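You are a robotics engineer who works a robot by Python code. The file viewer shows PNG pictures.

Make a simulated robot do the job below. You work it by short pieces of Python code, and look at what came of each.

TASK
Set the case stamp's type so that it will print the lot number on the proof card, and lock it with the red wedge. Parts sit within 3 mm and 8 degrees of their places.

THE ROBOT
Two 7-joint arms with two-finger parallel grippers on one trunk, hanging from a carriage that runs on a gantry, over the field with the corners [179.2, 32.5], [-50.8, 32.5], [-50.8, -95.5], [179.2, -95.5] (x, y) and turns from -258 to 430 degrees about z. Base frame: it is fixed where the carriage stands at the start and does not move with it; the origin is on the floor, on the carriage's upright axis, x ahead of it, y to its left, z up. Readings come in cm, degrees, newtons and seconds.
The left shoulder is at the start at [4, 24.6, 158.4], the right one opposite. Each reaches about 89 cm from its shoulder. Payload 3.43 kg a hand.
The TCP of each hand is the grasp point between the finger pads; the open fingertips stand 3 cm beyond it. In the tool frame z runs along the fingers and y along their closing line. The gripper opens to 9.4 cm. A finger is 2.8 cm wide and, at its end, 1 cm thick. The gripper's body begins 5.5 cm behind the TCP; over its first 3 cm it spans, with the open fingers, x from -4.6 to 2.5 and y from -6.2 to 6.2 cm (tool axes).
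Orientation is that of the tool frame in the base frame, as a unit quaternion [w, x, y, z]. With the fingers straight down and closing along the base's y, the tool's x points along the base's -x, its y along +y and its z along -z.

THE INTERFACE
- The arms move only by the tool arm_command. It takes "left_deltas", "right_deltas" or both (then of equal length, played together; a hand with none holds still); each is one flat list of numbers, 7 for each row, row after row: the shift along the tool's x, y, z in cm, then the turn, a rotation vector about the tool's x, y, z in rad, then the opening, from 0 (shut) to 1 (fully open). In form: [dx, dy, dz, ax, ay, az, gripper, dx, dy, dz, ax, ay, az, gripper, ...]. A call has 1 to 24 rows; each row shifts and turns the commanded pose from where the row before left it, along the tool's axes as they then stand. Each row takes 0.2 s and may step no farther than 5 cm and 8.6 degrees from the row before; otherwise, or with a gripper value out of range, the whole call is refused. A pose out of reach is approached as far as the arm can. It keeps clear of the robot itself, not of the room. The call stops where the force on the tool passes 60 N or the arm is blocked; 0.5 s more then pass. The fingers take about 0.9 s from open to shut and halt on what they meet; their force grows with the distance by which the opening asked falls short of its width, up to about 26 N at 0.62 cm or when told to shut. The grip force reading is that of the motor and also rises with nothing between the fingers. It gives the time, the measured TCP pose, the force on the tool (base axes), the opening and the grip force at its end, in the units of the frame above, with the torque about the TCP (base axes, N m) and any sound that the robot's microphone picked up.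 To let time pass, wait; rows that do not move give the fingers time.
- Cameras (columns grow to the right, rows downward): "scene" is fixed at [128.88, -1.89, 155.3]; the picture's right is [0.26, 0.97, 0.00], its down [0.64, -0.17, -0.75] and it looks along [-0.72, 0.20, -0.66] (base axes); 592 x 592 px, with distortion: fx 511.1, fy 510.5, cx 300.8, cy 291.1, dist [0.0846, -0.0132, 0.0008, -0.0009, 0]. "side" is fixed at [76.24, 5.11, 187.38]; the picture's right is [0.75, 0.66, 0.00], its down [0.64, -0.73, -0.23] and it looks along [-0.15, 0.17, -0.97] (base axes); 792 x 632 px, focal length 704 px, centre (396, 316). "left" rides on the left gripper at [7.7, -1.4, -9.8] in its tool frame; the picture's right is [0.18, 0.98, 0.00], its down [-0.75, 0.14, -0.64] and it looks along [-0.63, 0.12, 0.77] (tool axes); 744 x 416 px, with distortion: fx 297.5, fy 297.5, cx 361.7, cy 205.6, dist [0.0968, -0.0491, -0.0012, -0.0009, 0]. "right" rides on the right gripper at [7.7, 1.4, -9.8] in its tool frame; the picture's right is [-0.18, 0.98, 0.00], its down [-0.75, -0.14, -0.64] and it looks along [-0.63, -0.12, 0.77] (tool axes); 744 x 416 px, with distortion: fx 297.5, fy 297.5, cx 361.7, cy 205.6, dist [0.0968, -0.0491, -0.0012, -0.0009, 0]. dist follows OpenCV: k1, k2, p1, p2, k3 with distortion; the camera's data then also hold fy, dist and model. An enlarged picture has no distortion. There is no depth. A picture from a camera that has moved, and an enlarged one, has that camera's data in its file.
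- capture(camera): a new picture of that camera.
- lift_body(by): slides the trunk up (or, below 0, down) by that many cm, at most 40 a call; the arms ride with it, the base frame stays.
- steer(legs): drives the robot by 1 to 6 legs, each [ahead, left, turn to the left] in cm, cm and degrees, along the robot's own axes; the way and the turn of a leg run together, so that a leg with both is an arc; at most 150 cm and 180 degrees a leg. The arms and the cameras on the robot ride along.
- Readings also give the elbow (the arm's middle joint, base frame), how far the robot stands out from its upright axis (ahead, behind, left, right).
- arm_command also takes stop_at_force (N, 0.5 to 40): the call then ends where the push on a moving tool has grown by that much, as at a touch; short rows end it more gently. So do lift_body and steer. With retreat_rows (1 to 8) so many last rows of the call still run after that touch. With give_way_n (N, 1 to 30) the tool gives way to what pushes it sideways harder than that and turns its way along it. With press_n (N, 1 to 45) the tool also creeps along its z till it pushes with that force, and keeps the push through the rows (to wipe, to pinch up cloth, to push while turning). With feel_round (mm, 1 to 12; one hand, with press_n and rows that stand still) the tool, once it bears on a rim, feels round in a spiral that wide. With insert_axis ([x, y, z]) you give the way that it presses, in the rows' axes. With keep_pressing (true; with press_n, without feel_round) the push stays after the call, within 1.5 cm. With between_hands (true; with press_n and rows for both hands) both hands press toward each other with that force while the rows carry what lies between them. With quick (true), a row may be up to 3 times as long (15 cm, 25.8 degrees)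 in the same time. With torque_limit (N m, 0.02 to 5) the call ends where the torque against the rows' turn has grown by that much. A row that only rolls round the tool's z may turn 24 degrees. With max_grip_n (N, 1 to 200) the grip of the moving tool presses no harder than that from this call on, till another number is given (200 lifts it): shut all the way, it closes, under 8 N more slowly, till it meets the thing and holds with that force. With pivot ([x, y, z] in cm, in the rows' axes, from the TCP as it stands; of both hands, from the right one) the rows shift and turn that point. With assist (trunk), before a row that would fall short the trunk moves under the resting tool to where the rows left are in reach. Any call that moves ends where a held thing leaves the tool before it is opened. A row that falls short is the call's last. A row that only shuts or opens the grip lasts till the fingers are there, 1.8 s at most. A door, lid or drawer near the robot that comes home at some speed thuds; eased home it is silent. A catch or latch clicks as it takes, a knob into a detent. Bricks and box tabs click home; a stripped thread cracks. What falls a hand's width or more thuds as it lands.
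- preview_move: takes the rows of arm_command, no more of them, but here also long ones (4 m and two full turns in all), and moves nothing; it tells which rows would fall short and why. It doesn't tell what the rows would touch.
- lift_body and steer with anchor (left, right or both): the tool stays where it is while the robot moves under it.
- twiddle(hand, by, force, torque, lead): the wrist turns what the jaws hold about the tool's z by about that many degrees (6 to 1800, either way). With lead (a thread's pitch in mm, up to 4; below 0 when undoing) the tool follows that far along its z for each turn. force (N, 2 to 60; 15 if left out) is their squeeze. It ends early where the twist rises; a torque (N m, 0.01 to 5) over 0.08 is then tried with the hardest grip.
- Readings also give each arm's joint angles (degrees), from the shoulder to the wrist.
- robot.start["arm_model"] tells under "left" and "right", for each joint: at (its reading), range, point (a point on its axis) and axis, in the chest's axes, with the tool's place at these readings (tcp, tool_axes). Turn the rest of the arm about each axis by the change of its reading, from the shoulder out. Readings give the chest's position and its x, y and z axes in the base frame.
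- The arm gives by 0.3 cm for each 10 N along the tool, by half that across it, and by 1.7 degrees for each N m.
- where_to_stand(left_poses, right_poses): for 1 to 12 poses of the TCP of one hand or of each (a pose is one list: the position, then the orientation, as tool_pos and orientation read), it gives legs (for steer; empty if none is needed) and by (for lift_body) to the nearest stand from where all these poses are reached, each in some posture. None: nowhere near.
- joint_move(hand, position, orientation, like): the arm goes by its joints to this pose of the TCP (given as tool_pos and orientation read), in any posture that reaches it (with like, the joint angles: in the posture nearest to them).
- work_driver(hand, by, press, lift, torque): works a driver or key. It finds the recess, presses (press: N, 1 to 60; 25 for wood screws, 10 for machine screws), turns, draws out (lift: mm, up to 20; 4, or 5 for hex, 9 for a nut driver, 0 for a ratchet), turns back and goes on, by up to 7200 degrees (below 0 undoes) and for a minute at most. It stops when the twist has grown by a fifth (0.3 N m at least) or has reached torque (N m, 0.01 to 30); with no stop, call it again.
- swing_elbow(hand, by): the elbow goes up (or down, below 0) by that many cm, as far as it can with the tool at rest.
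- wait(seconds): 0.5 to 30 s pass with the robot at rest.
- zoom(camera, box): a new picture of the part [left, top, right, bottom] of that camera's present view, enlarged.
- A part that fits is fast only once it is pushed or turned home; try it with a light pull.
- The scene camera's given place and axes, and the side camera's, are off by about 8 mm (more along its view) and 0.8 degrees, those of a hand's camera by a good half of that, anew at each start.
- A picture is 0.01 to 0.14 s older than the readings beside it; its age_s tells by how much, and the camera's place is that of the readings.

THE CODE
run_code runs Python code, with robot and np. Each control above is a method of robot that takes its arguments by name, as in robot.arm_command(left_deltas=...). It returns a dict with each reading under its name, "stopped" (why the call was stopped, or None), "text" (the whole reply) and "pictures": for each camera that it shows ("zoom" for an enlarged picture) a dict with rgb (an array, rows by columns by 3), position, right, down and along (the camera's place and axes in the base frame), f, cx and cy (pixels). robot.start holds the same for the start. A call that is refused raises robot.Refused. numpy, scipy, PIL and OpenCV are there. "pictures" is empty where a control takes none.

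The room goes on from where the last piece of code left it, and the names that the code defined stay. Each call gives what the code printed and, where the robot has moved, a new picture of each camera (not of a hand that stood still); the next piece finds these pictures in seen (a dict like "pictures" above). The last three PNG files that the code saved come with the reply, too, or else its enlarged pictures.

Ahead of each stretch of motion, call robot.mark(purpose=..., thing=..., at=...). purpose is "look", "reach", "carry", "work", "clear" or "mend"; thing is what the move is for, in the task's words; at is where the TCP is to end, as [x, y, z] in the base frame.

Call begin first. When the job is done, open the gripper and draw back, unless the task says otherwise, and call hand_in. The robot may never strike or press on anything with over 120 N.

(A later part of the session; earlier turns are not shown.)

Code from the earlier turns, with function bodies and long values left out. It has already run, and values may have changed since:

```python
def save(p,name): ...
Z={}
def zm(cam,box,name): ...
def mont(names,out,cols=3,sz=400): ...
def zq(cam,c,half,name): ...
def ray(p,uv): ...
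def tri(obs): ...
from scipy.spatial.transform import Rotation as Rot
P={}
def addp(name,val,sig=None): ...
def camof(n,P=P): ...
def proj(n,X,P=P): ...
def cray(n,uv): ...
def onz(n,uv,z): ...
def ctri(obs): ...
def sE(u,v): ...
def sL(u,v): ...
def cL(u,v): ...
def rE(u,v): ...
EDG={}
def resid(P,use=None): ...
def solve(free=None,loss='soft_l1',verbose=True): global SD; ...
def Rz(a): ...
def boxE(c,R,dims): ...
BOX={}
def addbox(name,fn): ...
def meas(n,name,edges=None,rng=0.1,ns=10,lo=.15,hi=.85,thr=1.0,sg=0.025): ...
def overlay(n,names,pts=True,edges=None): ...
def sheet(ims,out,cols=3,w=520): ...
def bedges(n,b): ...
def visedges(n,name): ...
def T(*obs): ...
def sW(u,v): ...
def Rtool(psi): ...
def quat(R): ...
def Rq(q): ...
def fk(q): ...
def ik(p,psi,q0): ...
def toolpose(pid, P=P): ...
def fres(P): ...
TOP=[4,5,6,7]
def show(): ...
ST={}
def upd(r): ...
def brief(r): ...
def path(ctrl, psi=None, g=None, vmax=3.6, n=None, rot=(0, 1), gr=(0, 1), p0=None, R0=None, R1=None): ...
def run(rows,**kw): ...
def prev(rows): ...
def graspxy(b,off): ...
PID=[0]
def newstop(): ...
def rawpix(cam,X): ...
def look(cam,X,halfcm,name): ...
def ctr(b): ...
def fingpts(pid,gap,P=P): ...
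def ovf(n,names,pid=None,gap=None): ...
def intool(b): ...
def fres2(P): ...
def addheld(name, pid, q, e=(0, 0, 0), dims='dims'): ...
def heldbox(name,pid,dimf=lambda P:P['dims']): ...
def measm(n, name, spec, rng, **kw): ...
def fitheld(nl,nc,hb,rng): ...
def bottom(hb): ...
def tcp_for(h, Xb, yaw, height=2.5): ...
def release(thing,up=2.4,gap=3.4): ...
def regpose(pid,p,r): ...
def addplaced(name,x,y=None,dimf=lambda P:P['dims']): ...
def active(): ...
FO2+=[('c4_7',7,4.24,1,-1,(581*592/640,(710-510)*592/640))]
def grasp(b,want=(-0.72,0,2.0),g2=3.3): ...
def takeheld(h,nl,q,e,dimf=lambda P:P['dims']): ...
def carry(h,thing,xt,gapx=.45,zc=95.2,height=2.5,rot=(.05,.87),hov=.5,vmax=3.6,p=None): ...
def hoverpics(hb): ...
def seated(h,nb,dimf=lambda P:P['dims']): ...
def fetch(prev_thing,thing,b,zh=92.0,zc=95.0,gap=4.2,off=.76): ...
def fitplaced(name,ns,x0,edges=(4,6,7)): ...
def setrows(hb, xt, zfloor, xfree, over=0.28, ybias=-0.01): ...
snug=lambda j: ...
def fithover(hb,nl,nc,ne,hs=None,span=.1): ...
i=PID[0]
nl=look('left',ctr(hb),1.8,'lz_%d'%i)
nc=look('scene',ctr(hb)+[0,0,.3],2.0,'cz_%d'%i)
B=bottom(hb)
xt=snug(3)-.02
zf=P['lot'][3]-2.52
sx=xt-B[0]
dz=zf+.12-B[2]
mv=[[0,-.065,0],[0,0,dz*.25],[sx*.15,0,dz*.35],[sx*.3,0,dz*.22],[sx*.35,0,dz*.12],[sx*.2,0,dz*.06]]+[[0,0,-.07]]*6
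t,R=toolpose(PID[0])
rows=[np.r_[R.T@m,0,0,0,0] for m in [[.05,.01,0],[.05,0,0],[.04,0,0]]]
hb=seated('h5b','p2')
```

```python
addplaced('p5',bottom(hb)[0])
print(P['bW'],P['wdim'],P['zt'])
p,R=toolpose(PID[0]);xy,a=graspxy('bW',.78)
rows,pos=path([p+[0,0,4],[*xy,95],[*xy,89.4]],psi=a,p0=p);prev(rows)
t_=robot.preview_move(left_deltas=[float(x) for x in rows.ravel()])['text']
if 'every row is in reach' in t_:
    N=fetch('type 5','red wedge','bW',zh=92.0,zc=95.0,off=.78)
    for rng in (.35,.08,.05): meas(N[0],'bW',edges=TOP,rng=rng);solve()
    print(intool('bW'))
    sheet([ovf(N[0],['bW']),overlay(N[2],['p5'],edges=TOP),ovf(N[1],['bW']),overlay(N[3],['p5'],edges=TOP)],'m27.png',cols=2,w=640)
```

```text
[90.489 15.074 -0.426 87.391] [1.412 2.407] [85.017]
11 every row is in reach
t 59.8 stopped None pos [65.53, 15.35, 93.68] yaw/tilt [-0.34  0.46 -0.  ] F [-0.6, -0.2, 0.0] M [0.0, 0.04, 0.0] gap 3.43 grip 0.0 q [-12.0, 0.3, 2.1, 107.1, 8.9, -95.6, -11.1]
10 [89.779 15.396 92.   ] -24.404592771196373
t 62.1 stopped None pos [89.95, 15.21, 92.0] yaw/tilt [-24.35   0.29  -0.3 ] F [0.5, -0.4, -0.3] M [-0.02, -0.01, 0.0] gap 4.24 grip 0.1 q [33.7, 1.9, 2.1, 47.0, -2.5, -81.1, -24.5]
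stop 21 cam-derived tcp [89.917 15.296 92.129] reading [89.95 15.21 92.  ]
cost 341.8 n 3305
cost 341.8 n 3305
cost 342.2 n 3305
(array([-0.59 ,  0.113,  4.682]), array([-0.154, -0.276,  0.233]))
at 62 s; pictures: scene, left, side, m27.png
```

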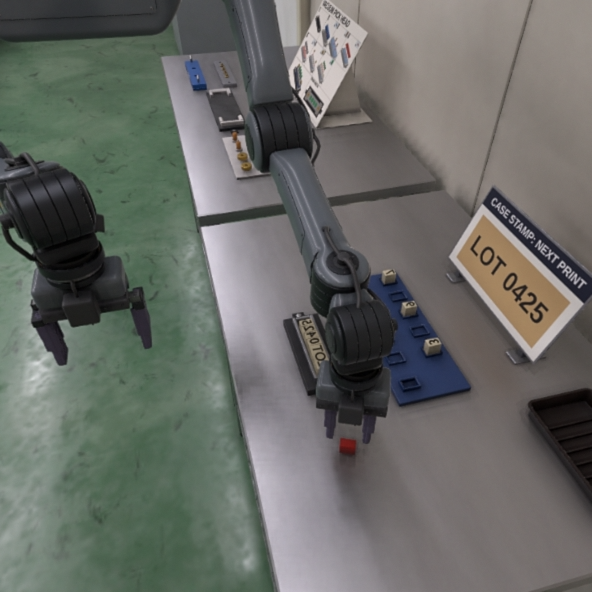

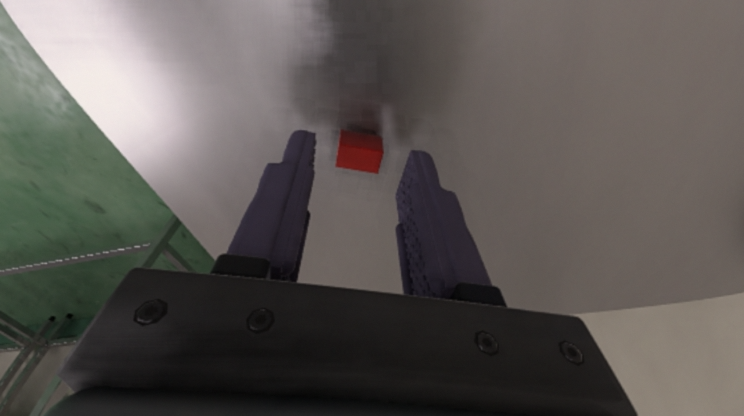

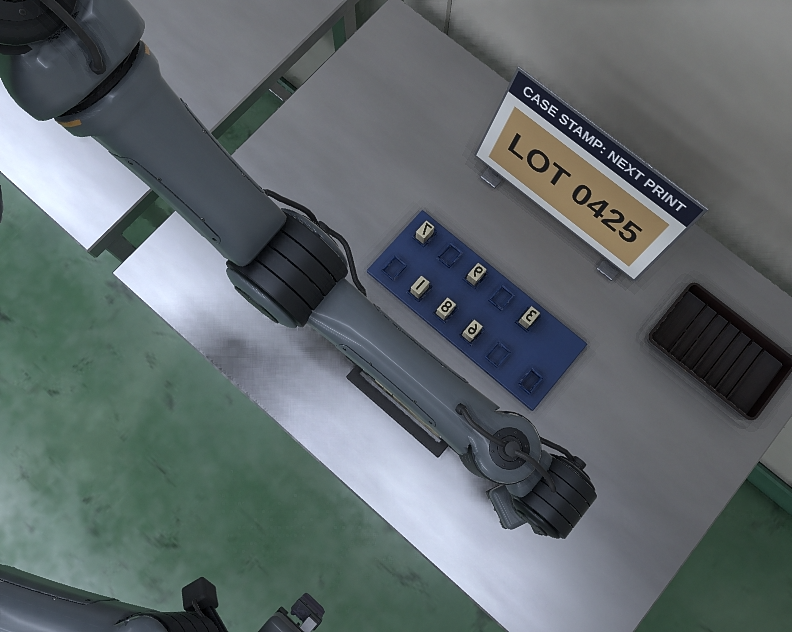

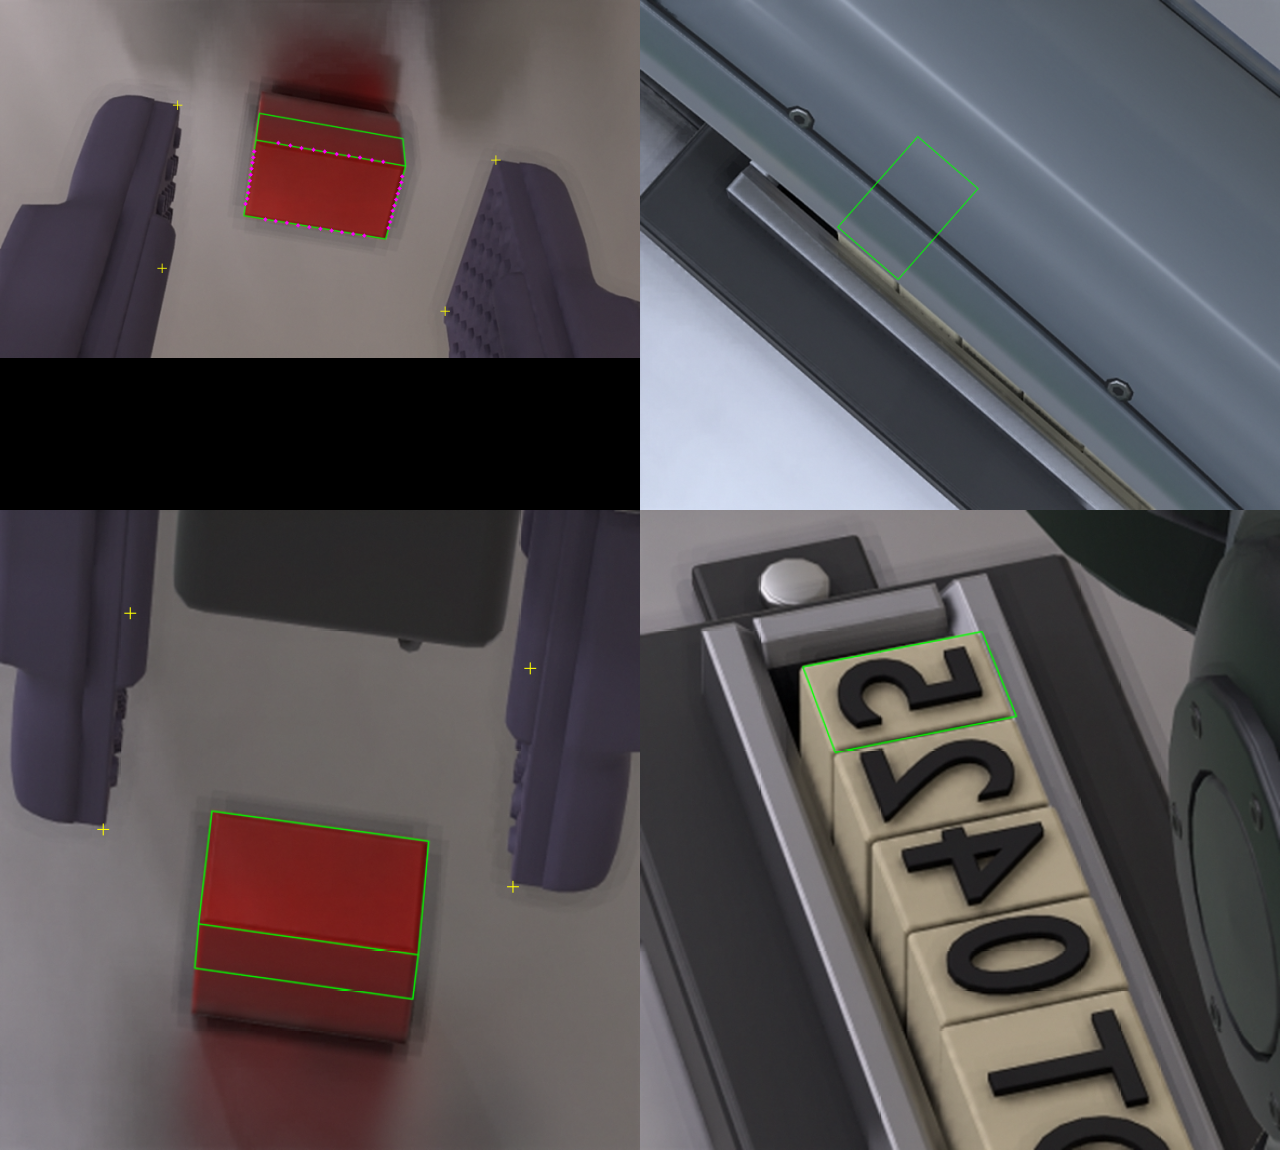

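```python
fitplaced('p5',[N[3]],66.1)
def grasp(b,want=(-0.72,0,2.0),g2=3.3,force=16):
    q,e=intool(b);d=q-np.array(want);print('d',d,'yaw',e[0])
    g=ST['g'];g2=g2/9.4;az=-np.radians(e[0]) if abs(e[0])>.5 else 0
    rows=[[*(d*[.7,.7,.4]),0,0,az,g-(g-g2)*.4],[*(d*[.3,.3,.4]),0,0,0,g-(g-g2)*.8],[0,0,d[2]*.2,0,0,0,g2],[0,0,0,0,0,0,0]]
    return run(rows,max_grip_n=force)
r=grasp('bW',want=(-0.82,0,2.12),force=22)
newstop();i=PID[0];nl=look('left',ctr('bW'),2.5,'lk_%d'%i);nc=look('scene',ctr('bW'),2.5,'ck_%d'%i)
solve();q,e=intool('bW');print(q,e)
WD=lambda P:np.r_[P['wdim'],1.45]
addp('hW',np.r_[q[0],0,q[2],0,np.radians(e[1]),0],[.15,.03,.15,.004,.004,.004]);hb=heldbox('hW',i,WD)
for rng in (.2,.06):
    measm(nl,hb,{5:(.3,.8),7:(.25,.75)},rng);measm(nc,hb,{5:(.15,.85),7:(.25,.75),9:(.05,.3),10:(.05,.3)},rng);solve()
print(P['hW'],bottom(hb),P['bW'])
sheet([ovf(nl,[hb]),ovf(nc,[hb])],'m28.png',cols=2,w=640)
```

```text
p5 [66.095 15.502 -0.002 89.11 ] yaw -0.1
d [0.23  0.113 2.562] yaw -0.15414734349386186
t 64.0 stopped None pos [89.92, 15.36, 89.33] yaw/tilt [-24.35   0.18  -0.27] F [-0.5, -0.6, -0.8] M [0.02, -0.02, 0.04] gap 2.32 grip 20.6 q [35.7, 2.1, 2.0, 39.4, -2.4, -75.4, -24.6]
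stop 22 cam-derived tcp [89.651 15.427 89.343] reading [89.92 15.36 89.33]
cost 344.6 n 3342
[-0.778  0.024  1.943] [-0.219 -0.202  0.316]
cost 366.1 n 3405
cost 351.2 n 3408
[-0.702  0.009  1.974  0.    -0.007  0.001] [90.469 15.123 85.91 ] [90.485 15.072 -0.426 87.387]
at 64 s; pictures: scene, left, side, m28.png
```

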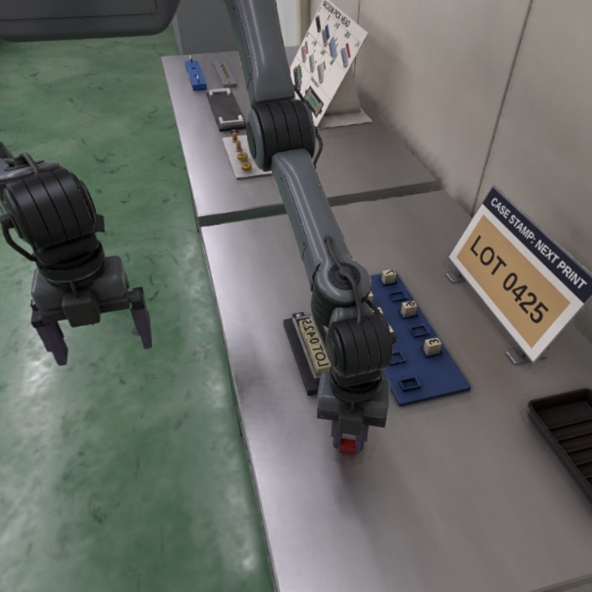

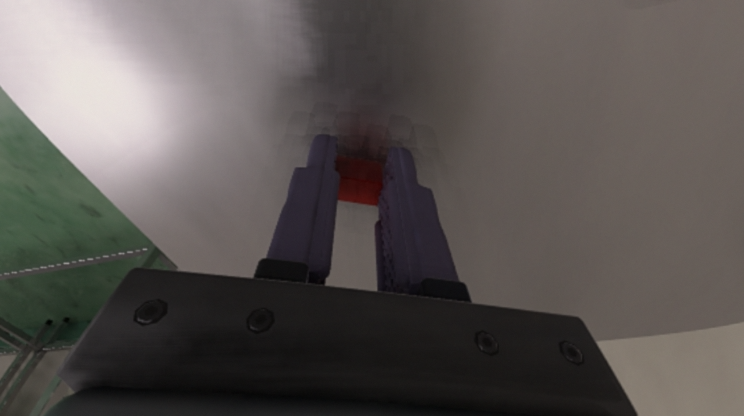

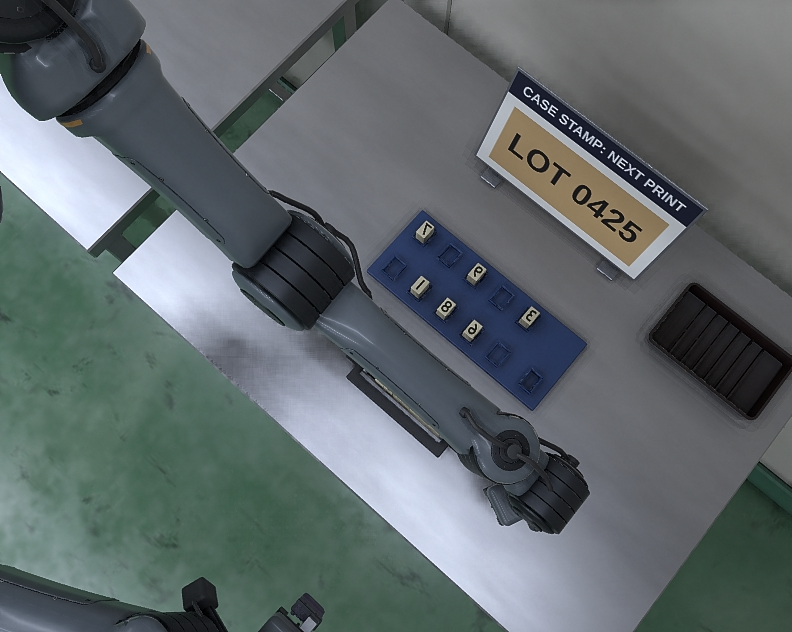

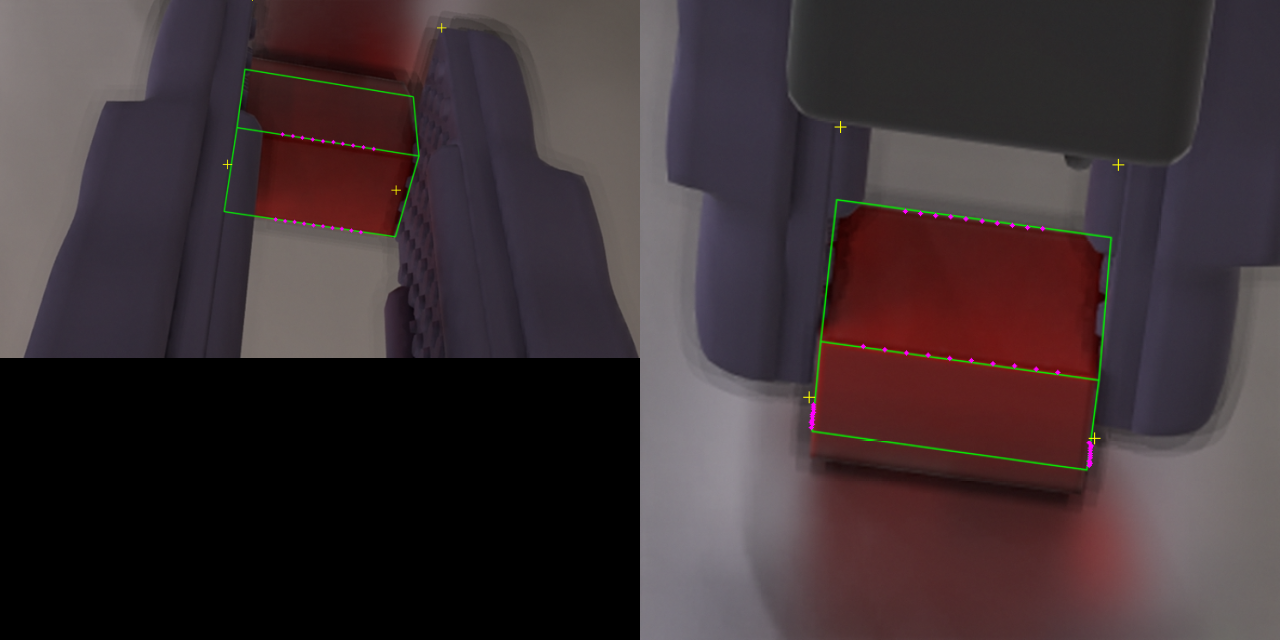

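```python
k_=592/640
FO2+=[(nc,i,2.32,-1,-1,(168*k_,385*k_)),(nc,i,2.32,-1,1,(456*k_,427*k_))]
solve();print(P['hW'])
xw0=P['hold'][0]-P['hdim'][0]/2+.6;xw1=P['p5'][0]-.8;xW=(xw0+xw1)/2;print(xw0,xw1,xW)
t,R=tcp_for('hW',[xW-.05,P['hold'][1],88.75],P['hold'][2],2.37)
ST['p'],ST['R']=toolpose(PID[0]);p=ST['p']
robot.mark(purpose='carry',thing='red wedge',at=[float(t[0]),float(t[1]),91.0])
rows,pos=path([[p[0],p[1],95.5],[(p[0]+t[0])/2,t[1],97],[t[0],t[1],96.6],[t[0],t[1],95],t],R1=R,rot=(.12,.75),vmax=3.2);prev(rows)
last=rows[-1].copy();rows=np.vstack([rows[:-1],last*[.7,.7,.7,1,1,1,1],last*[.3,.3,.3,0,0,0,1]]);print(pos)
```

```text
cost 352.4 n 3412
[-0.755  0.016  2.04   0.    -0.007  0.001]
63.61826288195314 65.29503019309261 64.45664653752289
14 every row is in reach
[[89.77  15.441 89.357]
 [89.761 15.441 89.807]
 [89.61  15.442 91.147]
 [88.828 15.446 93.245]
 [86.628 15.455 95.285]
 [83.629 15.469 96.2  ]
 [80.496 15.482 96.524]
 [77.352 15.491 96.734]
 [74.203 15.497 96.833]
 [71.052 15.5   96.822]
 [67.904 15.5   96.7  ]
 [64.885 15.5   96.379]
 [63.666 15.5   94.965]
 [63.666 15.5   93.615]
 [63.666 15.5   93.165]]
at 64 s; pictures: scene, side
```

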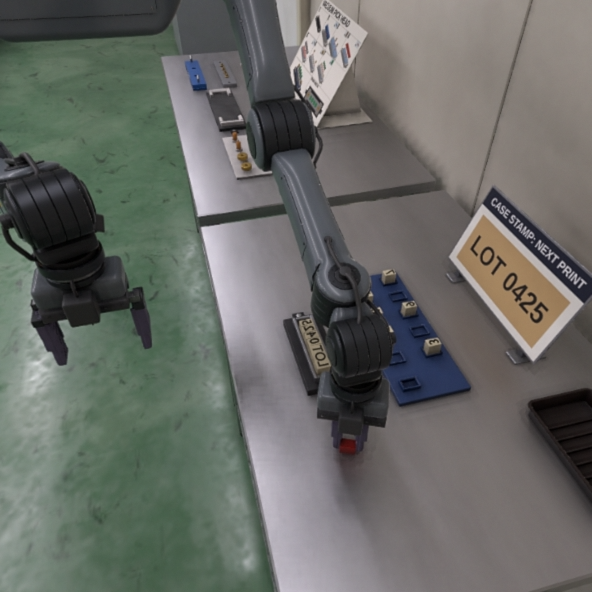

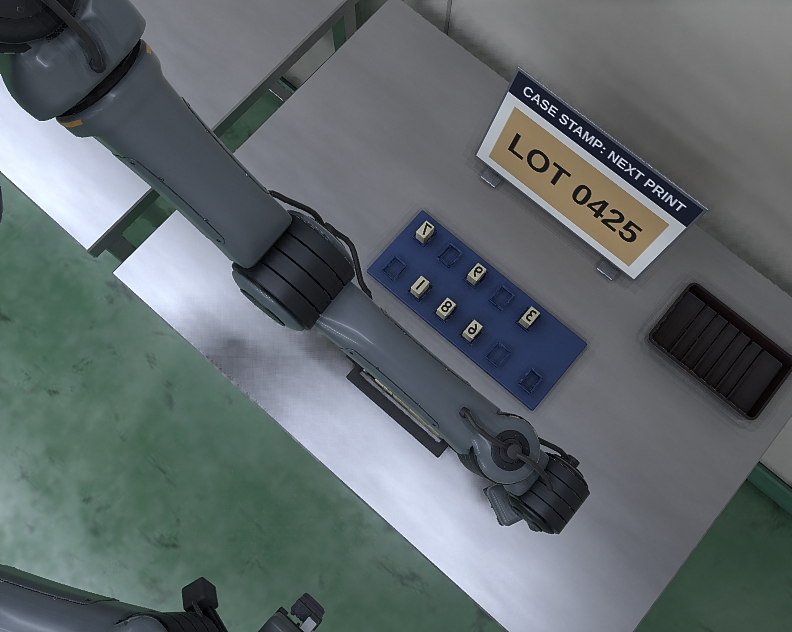

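```python
r=run(rows)
newstop();hb=heldbox('hW',PID[0],WD);nl,nc,ne=hoverpics(hb)
sheet([ovf(nl,[hb,'rails']),ovf(ne,['rails']),ovf(nc,[hb,'p5'])],'m29.png',cols=2,w=700)
print(bottom(hb))
```

```text
t 67.3 stopped None pos [63.54, 15.6, 93.24] yaw/tilt [-0.46  0.34  0.11] F [-0.5, -0.3, -0.9] M [-0.01, -0.03, 0.04] gap 2.32 grip 20.1 q [-15.4, -0.3, 3.3, 109.2, 6.8, -94.2, -10.4]
stop 23 cam-derived tcp [63.47  15.754 93.125] reading [63.54 15.6  93.24]
[64.208 15.77  89.63 ]
at 67 s; pictures: scene, left, side, m29.png
```

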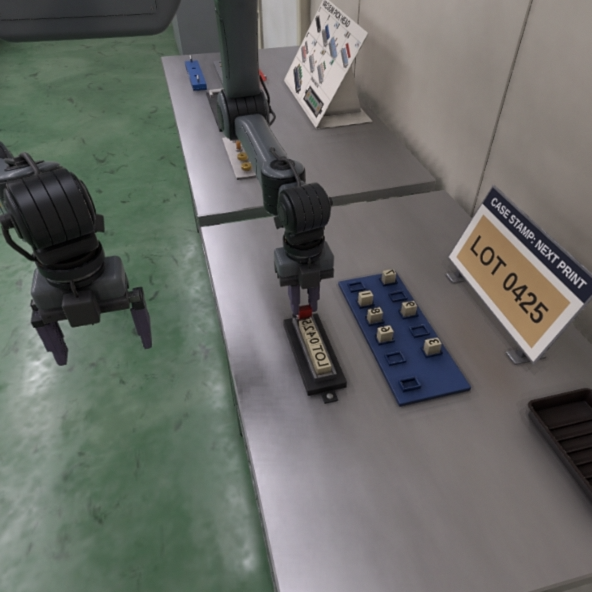

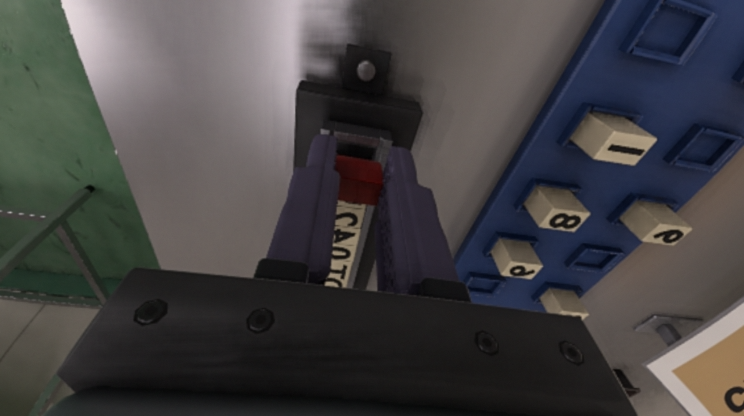

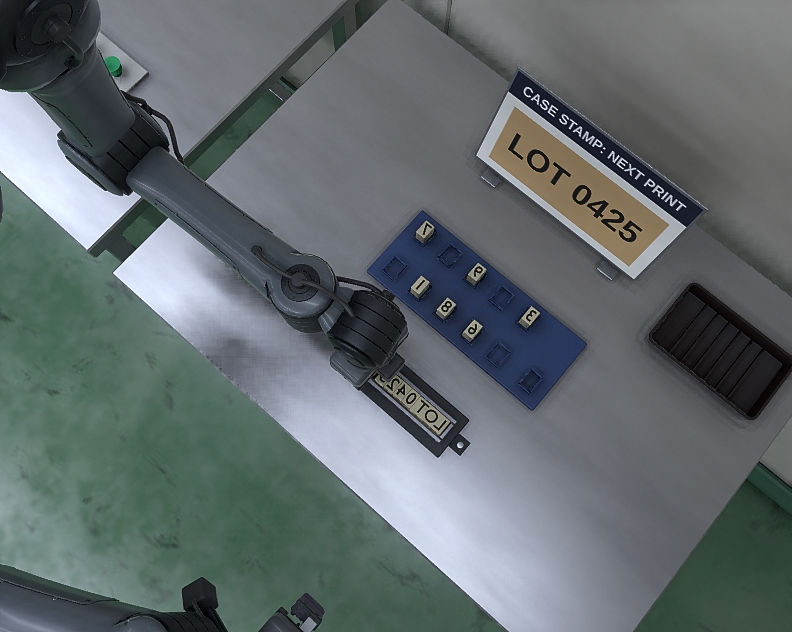

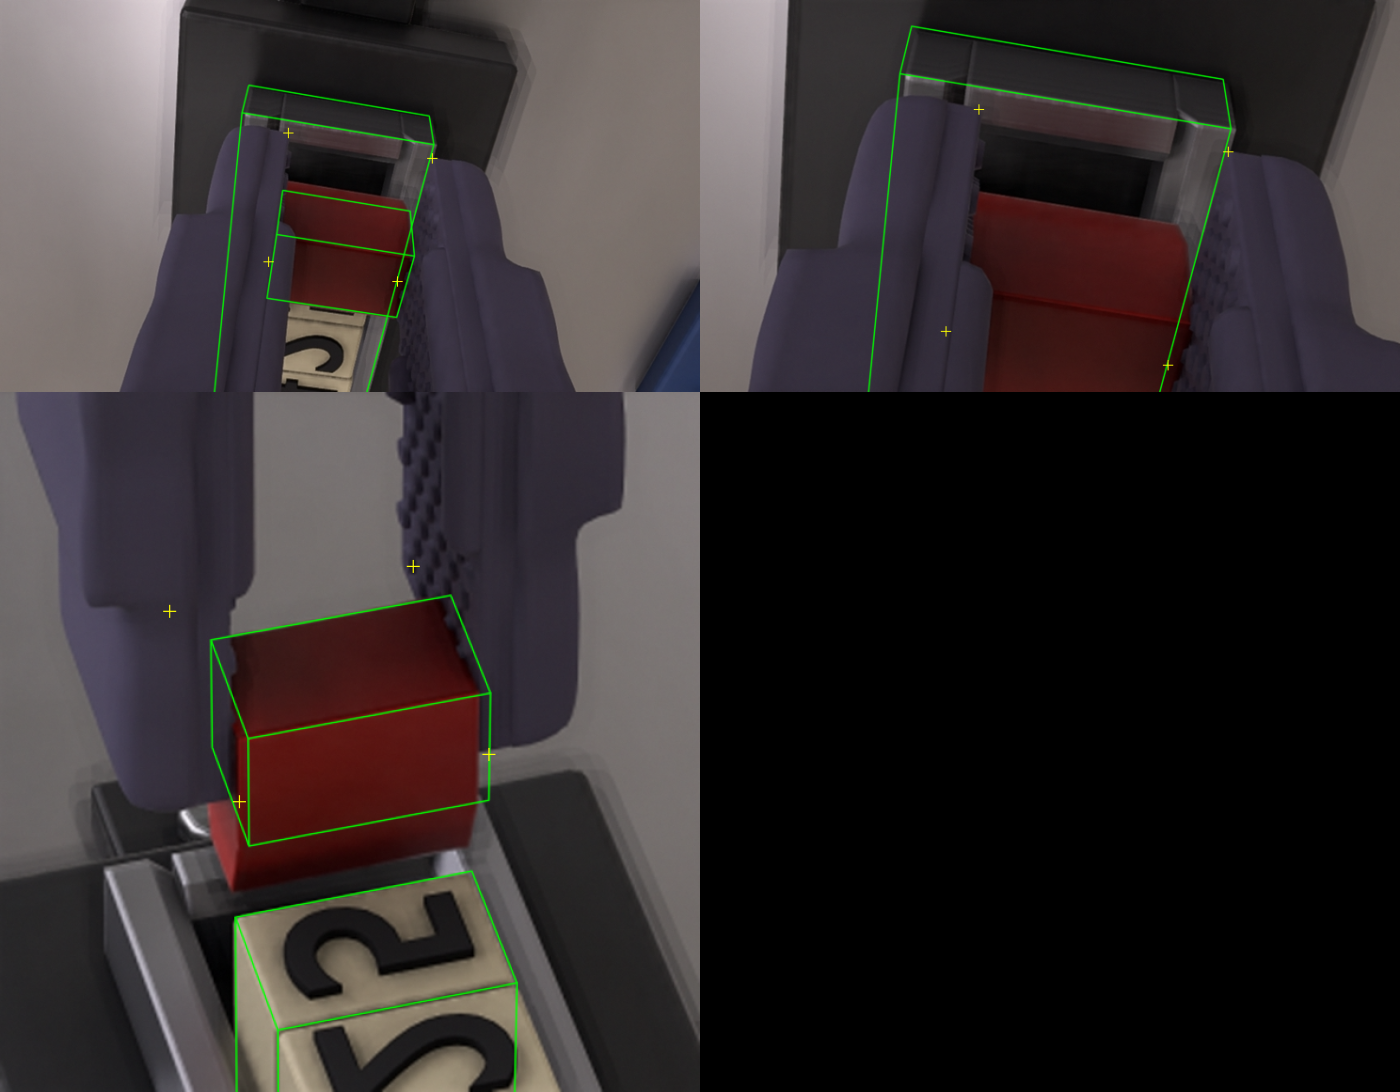

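```python
def fitW(hb,nl,nc,ne,spec_c):
    for rng in (.2,.07,.05):
        measm(nl,hb,{7:(.25,.75),5:(.3,.8)},min(rng,.08));measm(nc,hb,spec_c,rng)
        measm(ne,'rails',{7:(.05,.95),8:(.15,.9),11:(.15,.9)},min(rng,.12),ns=14)
        solve()
    print('shoulder',bottom(hb),'rot',np.degrees(Rot.from_matrix(BOX[hb](P)[1]).as_euler('ZYX')),'hold',P['hold'],'tcp',toolpose(PID[0])[0],P['hW'])
fitW(hb,nl,nc,ne,{7:(.25,.75),5:(.15,.85),10:(.05,.9),9:(.05,.9),8:(.02,.2)})
sheet([ovf(nl,[hb]),ovf(ne,['rails']),ovf(nc,[hb,'p5'])],'m30.png',cols=2,w=700)
```

```text
cost 438.1 n 3522
cost 377.4 n 3514
cost 375.6 n 3517
shoulder [64.227 15.656 89.669] rot [-0.382 -0.036  0.048] hold [70.403 15.514 -0.    87.759] tcp [63.462 15.683 93.179] [-0.779 -0.024  2.054  0.001 -0.007  0.   ]
at 67 s; pictures: m30.png
```

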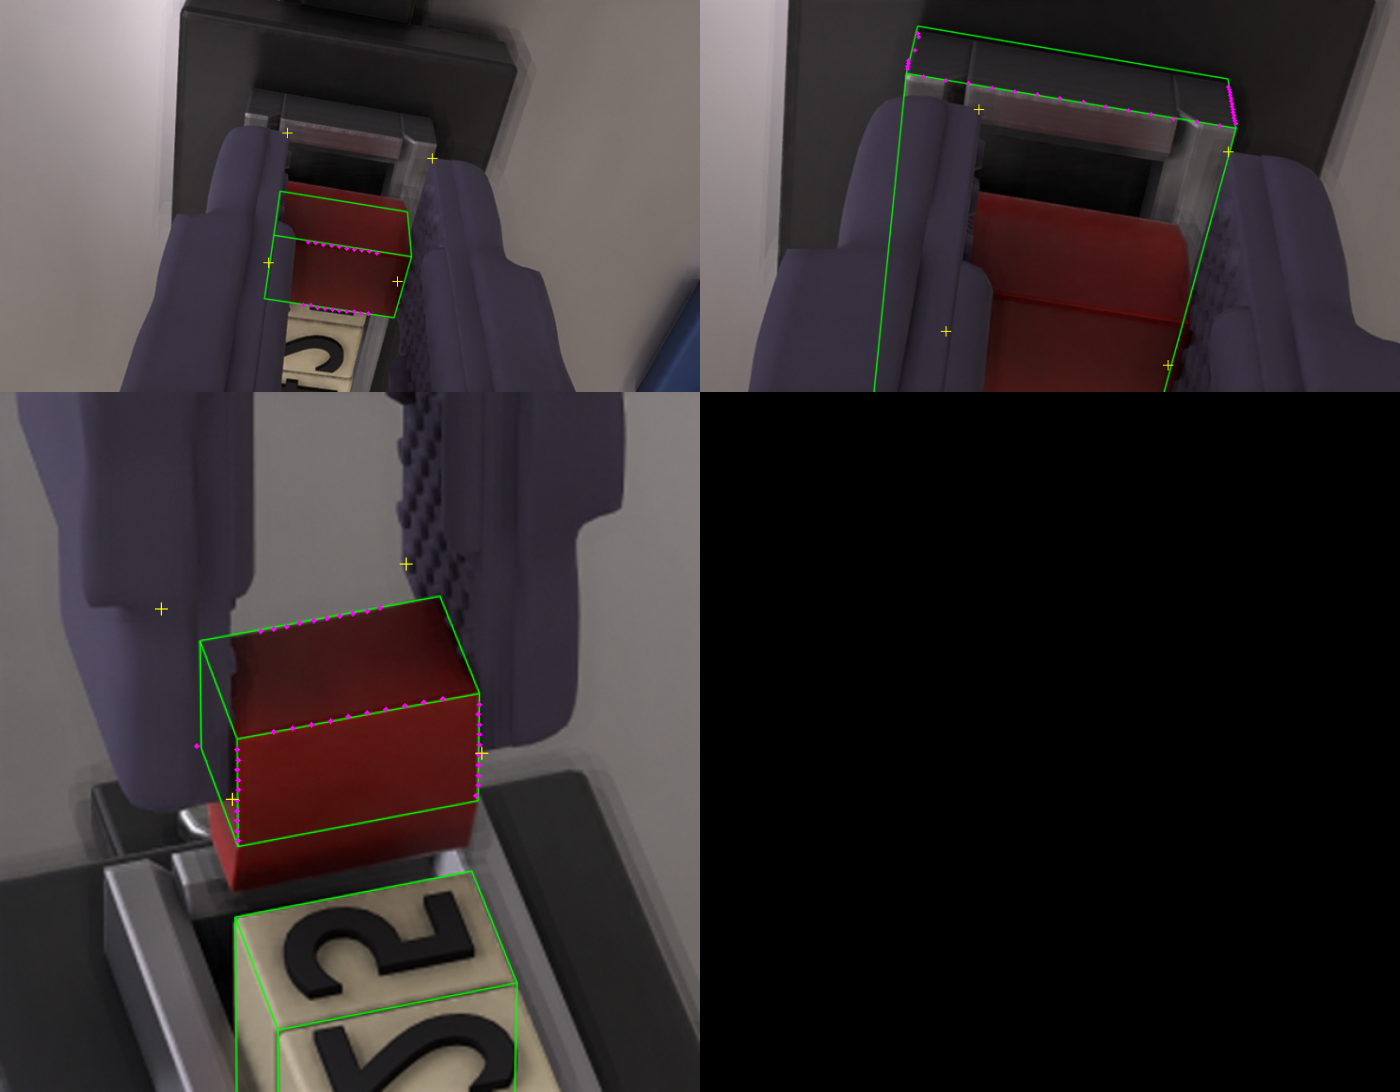

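```python
B=bottom(hb);t,R=toolpose(PID[0]);zb=B[2]+1.45-2.37;zf=P['p0'][3]-2.5
dx,dy,dz=xW+.01-B[0],P['hold'][1]-.015-B[1],zf+.12-zb;print(dx,dy,dz)
robot.mark(purpose='work',thing='red wedge',at=[float(t[0]+dx),float(t[1]+dy),float(t[2]+dz-.12)])
mv=[[dx*.7,dy*.8,dz*.06],[dx*.3,dy*.2,dz*.16],[0,0,dz*.22],[0,0,dz*.22],[0,0,dz*.18],[0,0,dz*.1],[0,0,dz*.06]]+[[0,0,-.09]]*8
rows=np.array([np.r_[R.T@m,0,0,0,0] for m in mv]);rows[0,5]=-np.radians(.35)
r=run(rows,stop_at_force=10);print(r['text'])
newstop();hb=heldbox('hW',PID[0],WD);nl,nc,ne=hoverpics(hb)
sheet([ovf(nl,[hb,'rails']),ovf(ne,['rails']),ovf(nc,[hb,'p5']),Z[nc]['rgb'].astype(np.uint8)],'m31.png',cols=2,w=700)
print(bottom(hb))
```

```text
0.23969419685431603 -0.15698362385791675 -2.017673664931337
t 70.6 stopped stopped in row 14 (left hand): the force on the tool changed by as much as was asked; the commanded pose now lies on the row's line, as far along as the tool got pos [63.76, 15.52, 90.98] yaw/tilt [0.11 0.34 0.  ] F [-3.1, 0.7, 0.1] M [-0.05, -0.05, -0.01] gap 2.32 grip 20.6 q [-14.8, -0.8, 3.4, 105.3, 6.9, -90.8, -10.2]
t: 70.6
left_tool_pos: [63.76, 15.52, 90.98]
left_orientation: [-0.003, -0.001, 1.0, 0.0]
left_force: [-3.1, 0.7, 0.1]
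left_wrist_torque: [-0.05, -0.05, -0.01]
left_finger_gap: 2.32
left_finger_force: 20.6
left_joint angles: [-14.8, -0.8, 3.4, 105.3, 6.9, -90.8, -10.2]
left_elbow: [27.99, 12.38, 112.71]
right_tool_pos: [78.4, -15.7, 107.5]
right_orientation: [0.0, 0.002, 1.0, -0.001]
right_force: [-0.6, 0.5, 0.3]
right_wrist_torque: [0.02, -0.04, 0.02]
right_finger_gap: 9.4
right_finger_force: 0.1
right_joint angles: [19.8, -6.9, -26.8, 91.3, 7.8, -112.2, 20.2]
right_elbow: [47.46, -31.16, 115.68]
left joints allow a turn about the tool's z of: [230.0, -240.0]
trunk travel left (down, up): [-61.7, 16.4]
robot x, y, heading: [29.6, -12.08, -0.3]
stands out: [53.8, 9.4, 32.3, 31.0]
chest position: [29.51, -11.77, 146.3]
chest axes: [[1.0, -0.0035, -0.0004], [0.0035, 1.0, 0.0001], [0.0004, -0.0001, 1.0]]
heard: snap
stopped in row 14 (left hand): the force on the tool changed by as much as was asked; the commanded pose now lies on the row's line, as far along as the tool got
stop 24 cam-derived tcp [63.681 15.562 90.902] reading [63.76 15.52 90.98]
[64.451 15.533 87.391]
at 71 s; pictures: scene, left, side, m31.png
```

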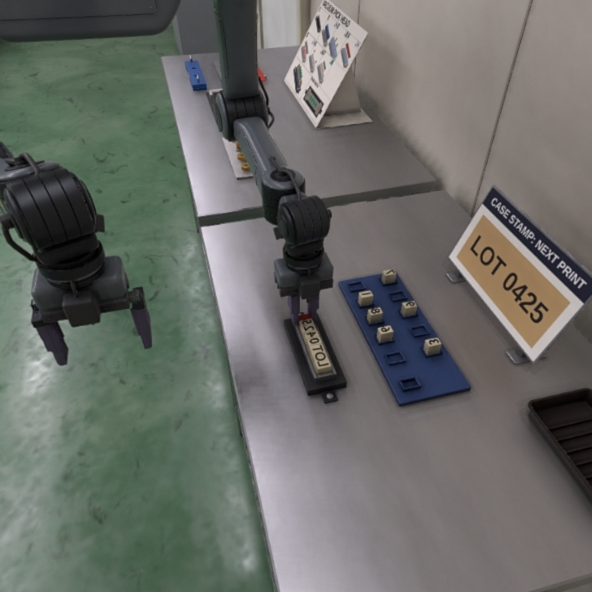

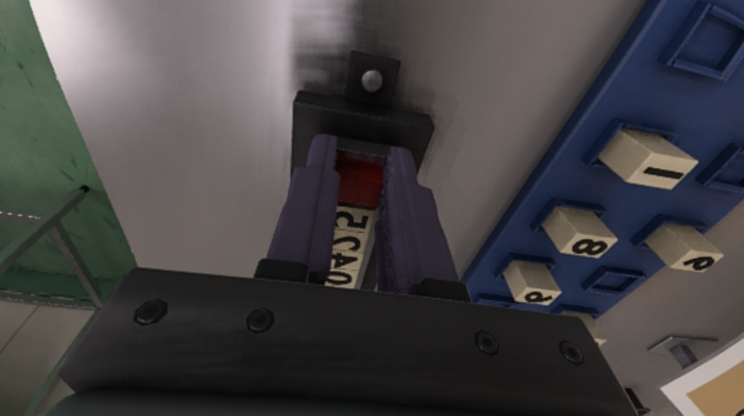

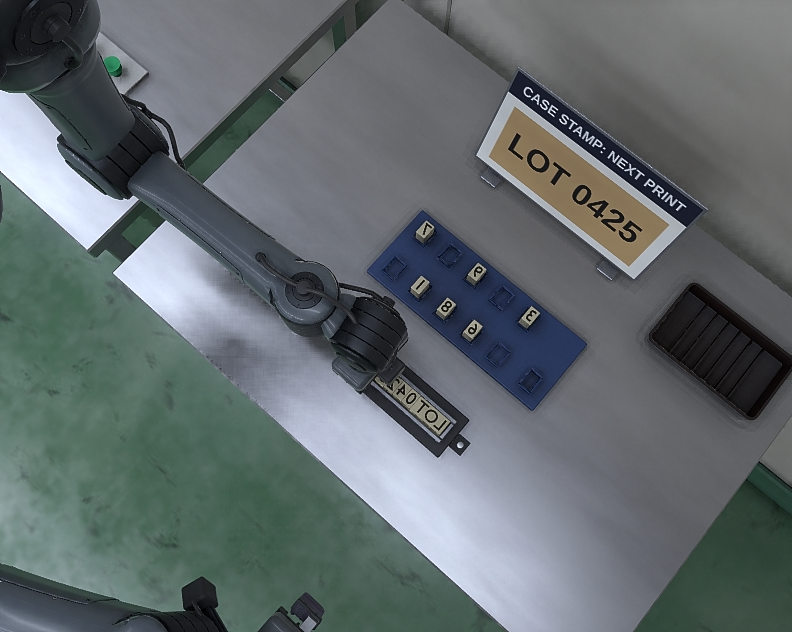

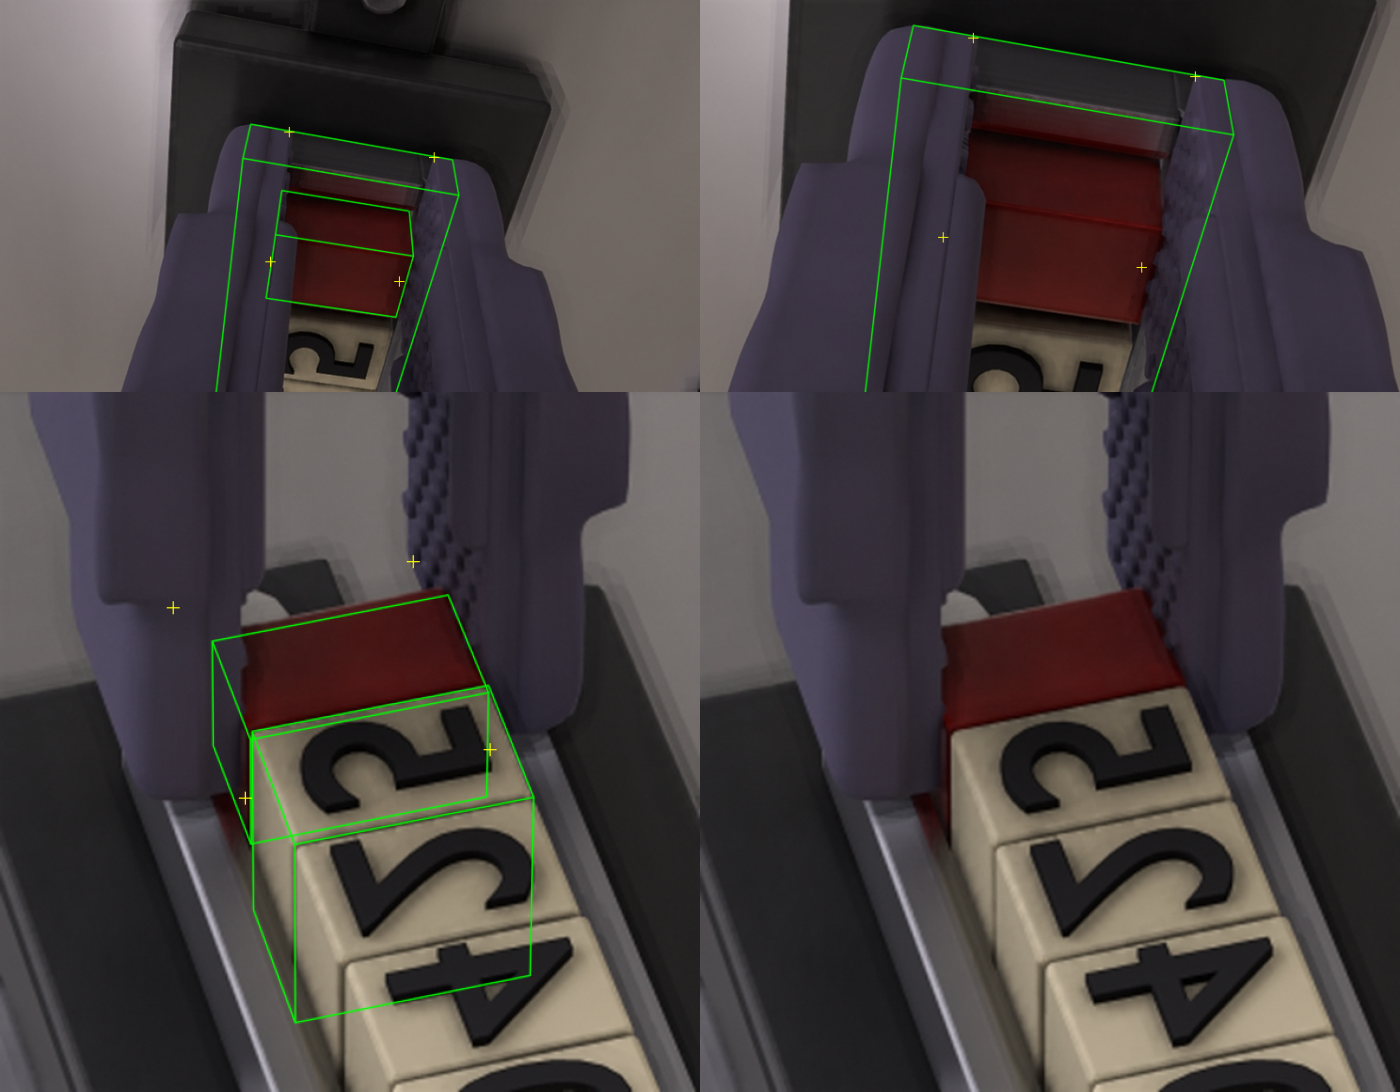

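```python
p=ST['p'];robot.mark(purpose='work',thing='red wedge',at=[float(p[0]),float(p[1]),float(p[2]+.1)])
r=run([[0,0,-.06,0,0,0,0]]*4,stop_at_force=3);print([l for l in r['text'].split('\n') if 'heard' in l])
newstop();hb=heldbox('hW',PID[0],WD);nl2,nc2,ne2=hoverpics(hb)
sheet([Z[nc]['rgb'].astype(np.uint8),Z[nc2]['rgb'].astype(np.uint8)],'m32.png',cols=2,w=592)
```

```text
t 71.6 stopped None pos [63.84, 15.56, 91.18] yaw/tilt [0.   0.34 0.11] F [0.4, -0.8, -0.4] M [-0.03, -0.01, 0.03] gap 2.32 grip 20.3 q [-14.8, -0.6, 3.2, 105.7, 6.9, -91.2, -10.0]
['heard: pop']
stop 25 cam-derived tcp [63.803 15.552 91.238] reading [63.84 15.56 91.18]
at 72 s; pictures: scene, side, m32.png
```

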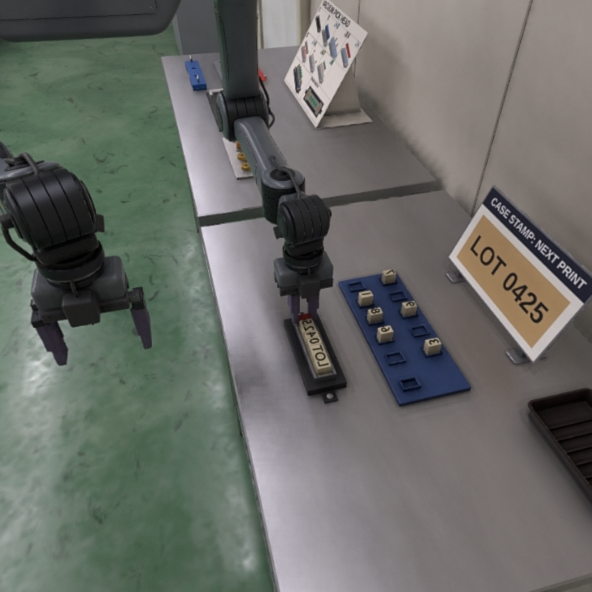

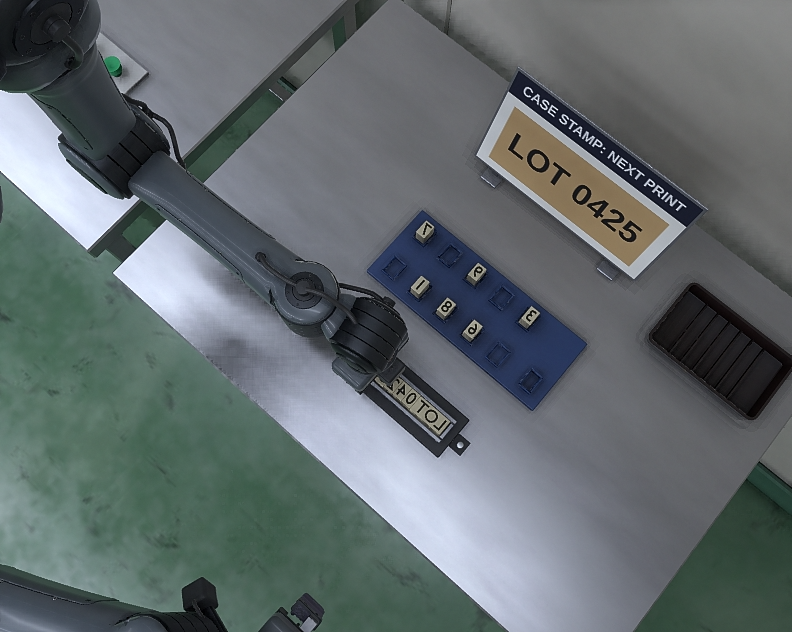

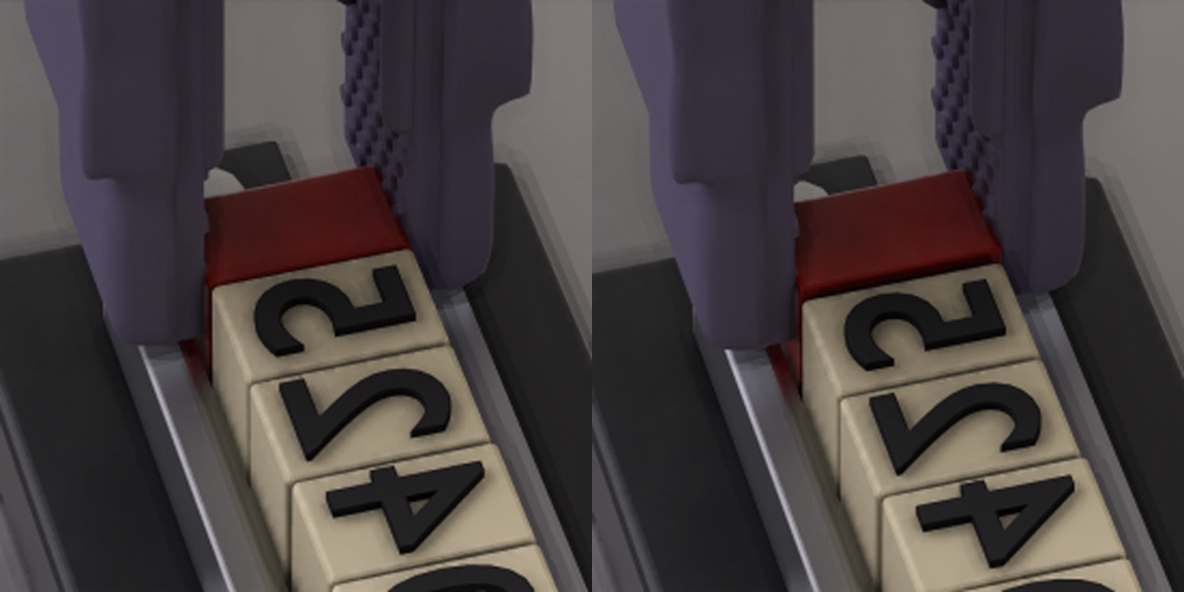

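```python
p=ST['p'];R=ST['R'];robot.mark(purpose='mend',thing='red wedge',at=[float(p[0]-.06),float(p[1]),90.95])
mv=[[-.06,0,-.08],[0,0,-.1]]+[[0,0,-.1]]*8
r=run([np.r_[R.T@m,0,0,0,0] for m in mv],stop_at_force=15);print([l for l in r['text'].split('\n') if 'heard' in l])
newstop();hb=heldbox('hW',PID[0],WD);nl3,nc3,ne3=hoverpics(hb)
sheet([Z[nc]['rgb'].astype(np.uint8),Z[nc3]['rgb'].astype(np.uint8),Z[ne]['rgb'].astype(np.uint8),Z[ne3]['rgb'].astype(np.uint8)],'m33.png',cols=2,w=592)
```

```text
t 74.0 stopped stopped in row 9 (left hand): the force on the tool changed by as much as was asked; the commanded pose now lies on the row's line, as far along as the tool got pos [63.82, 15.37, 91.03] yaw/tilt [0.   0.34 0.  ] F [-0.1, -0.4, 1.4] M [-0.05, 0.01, 0.02] gap 2.32 grip 20.5 q [-14.7, -0.7, 3.4, 105.2, 6.9, -90.9, -10.1]
[]
stop 26 cam-derived tcp [63.809 15.492 90.963] reading [63.82 15.37 91.03]
at 74 s; pictures: scene, side, m33.png
```

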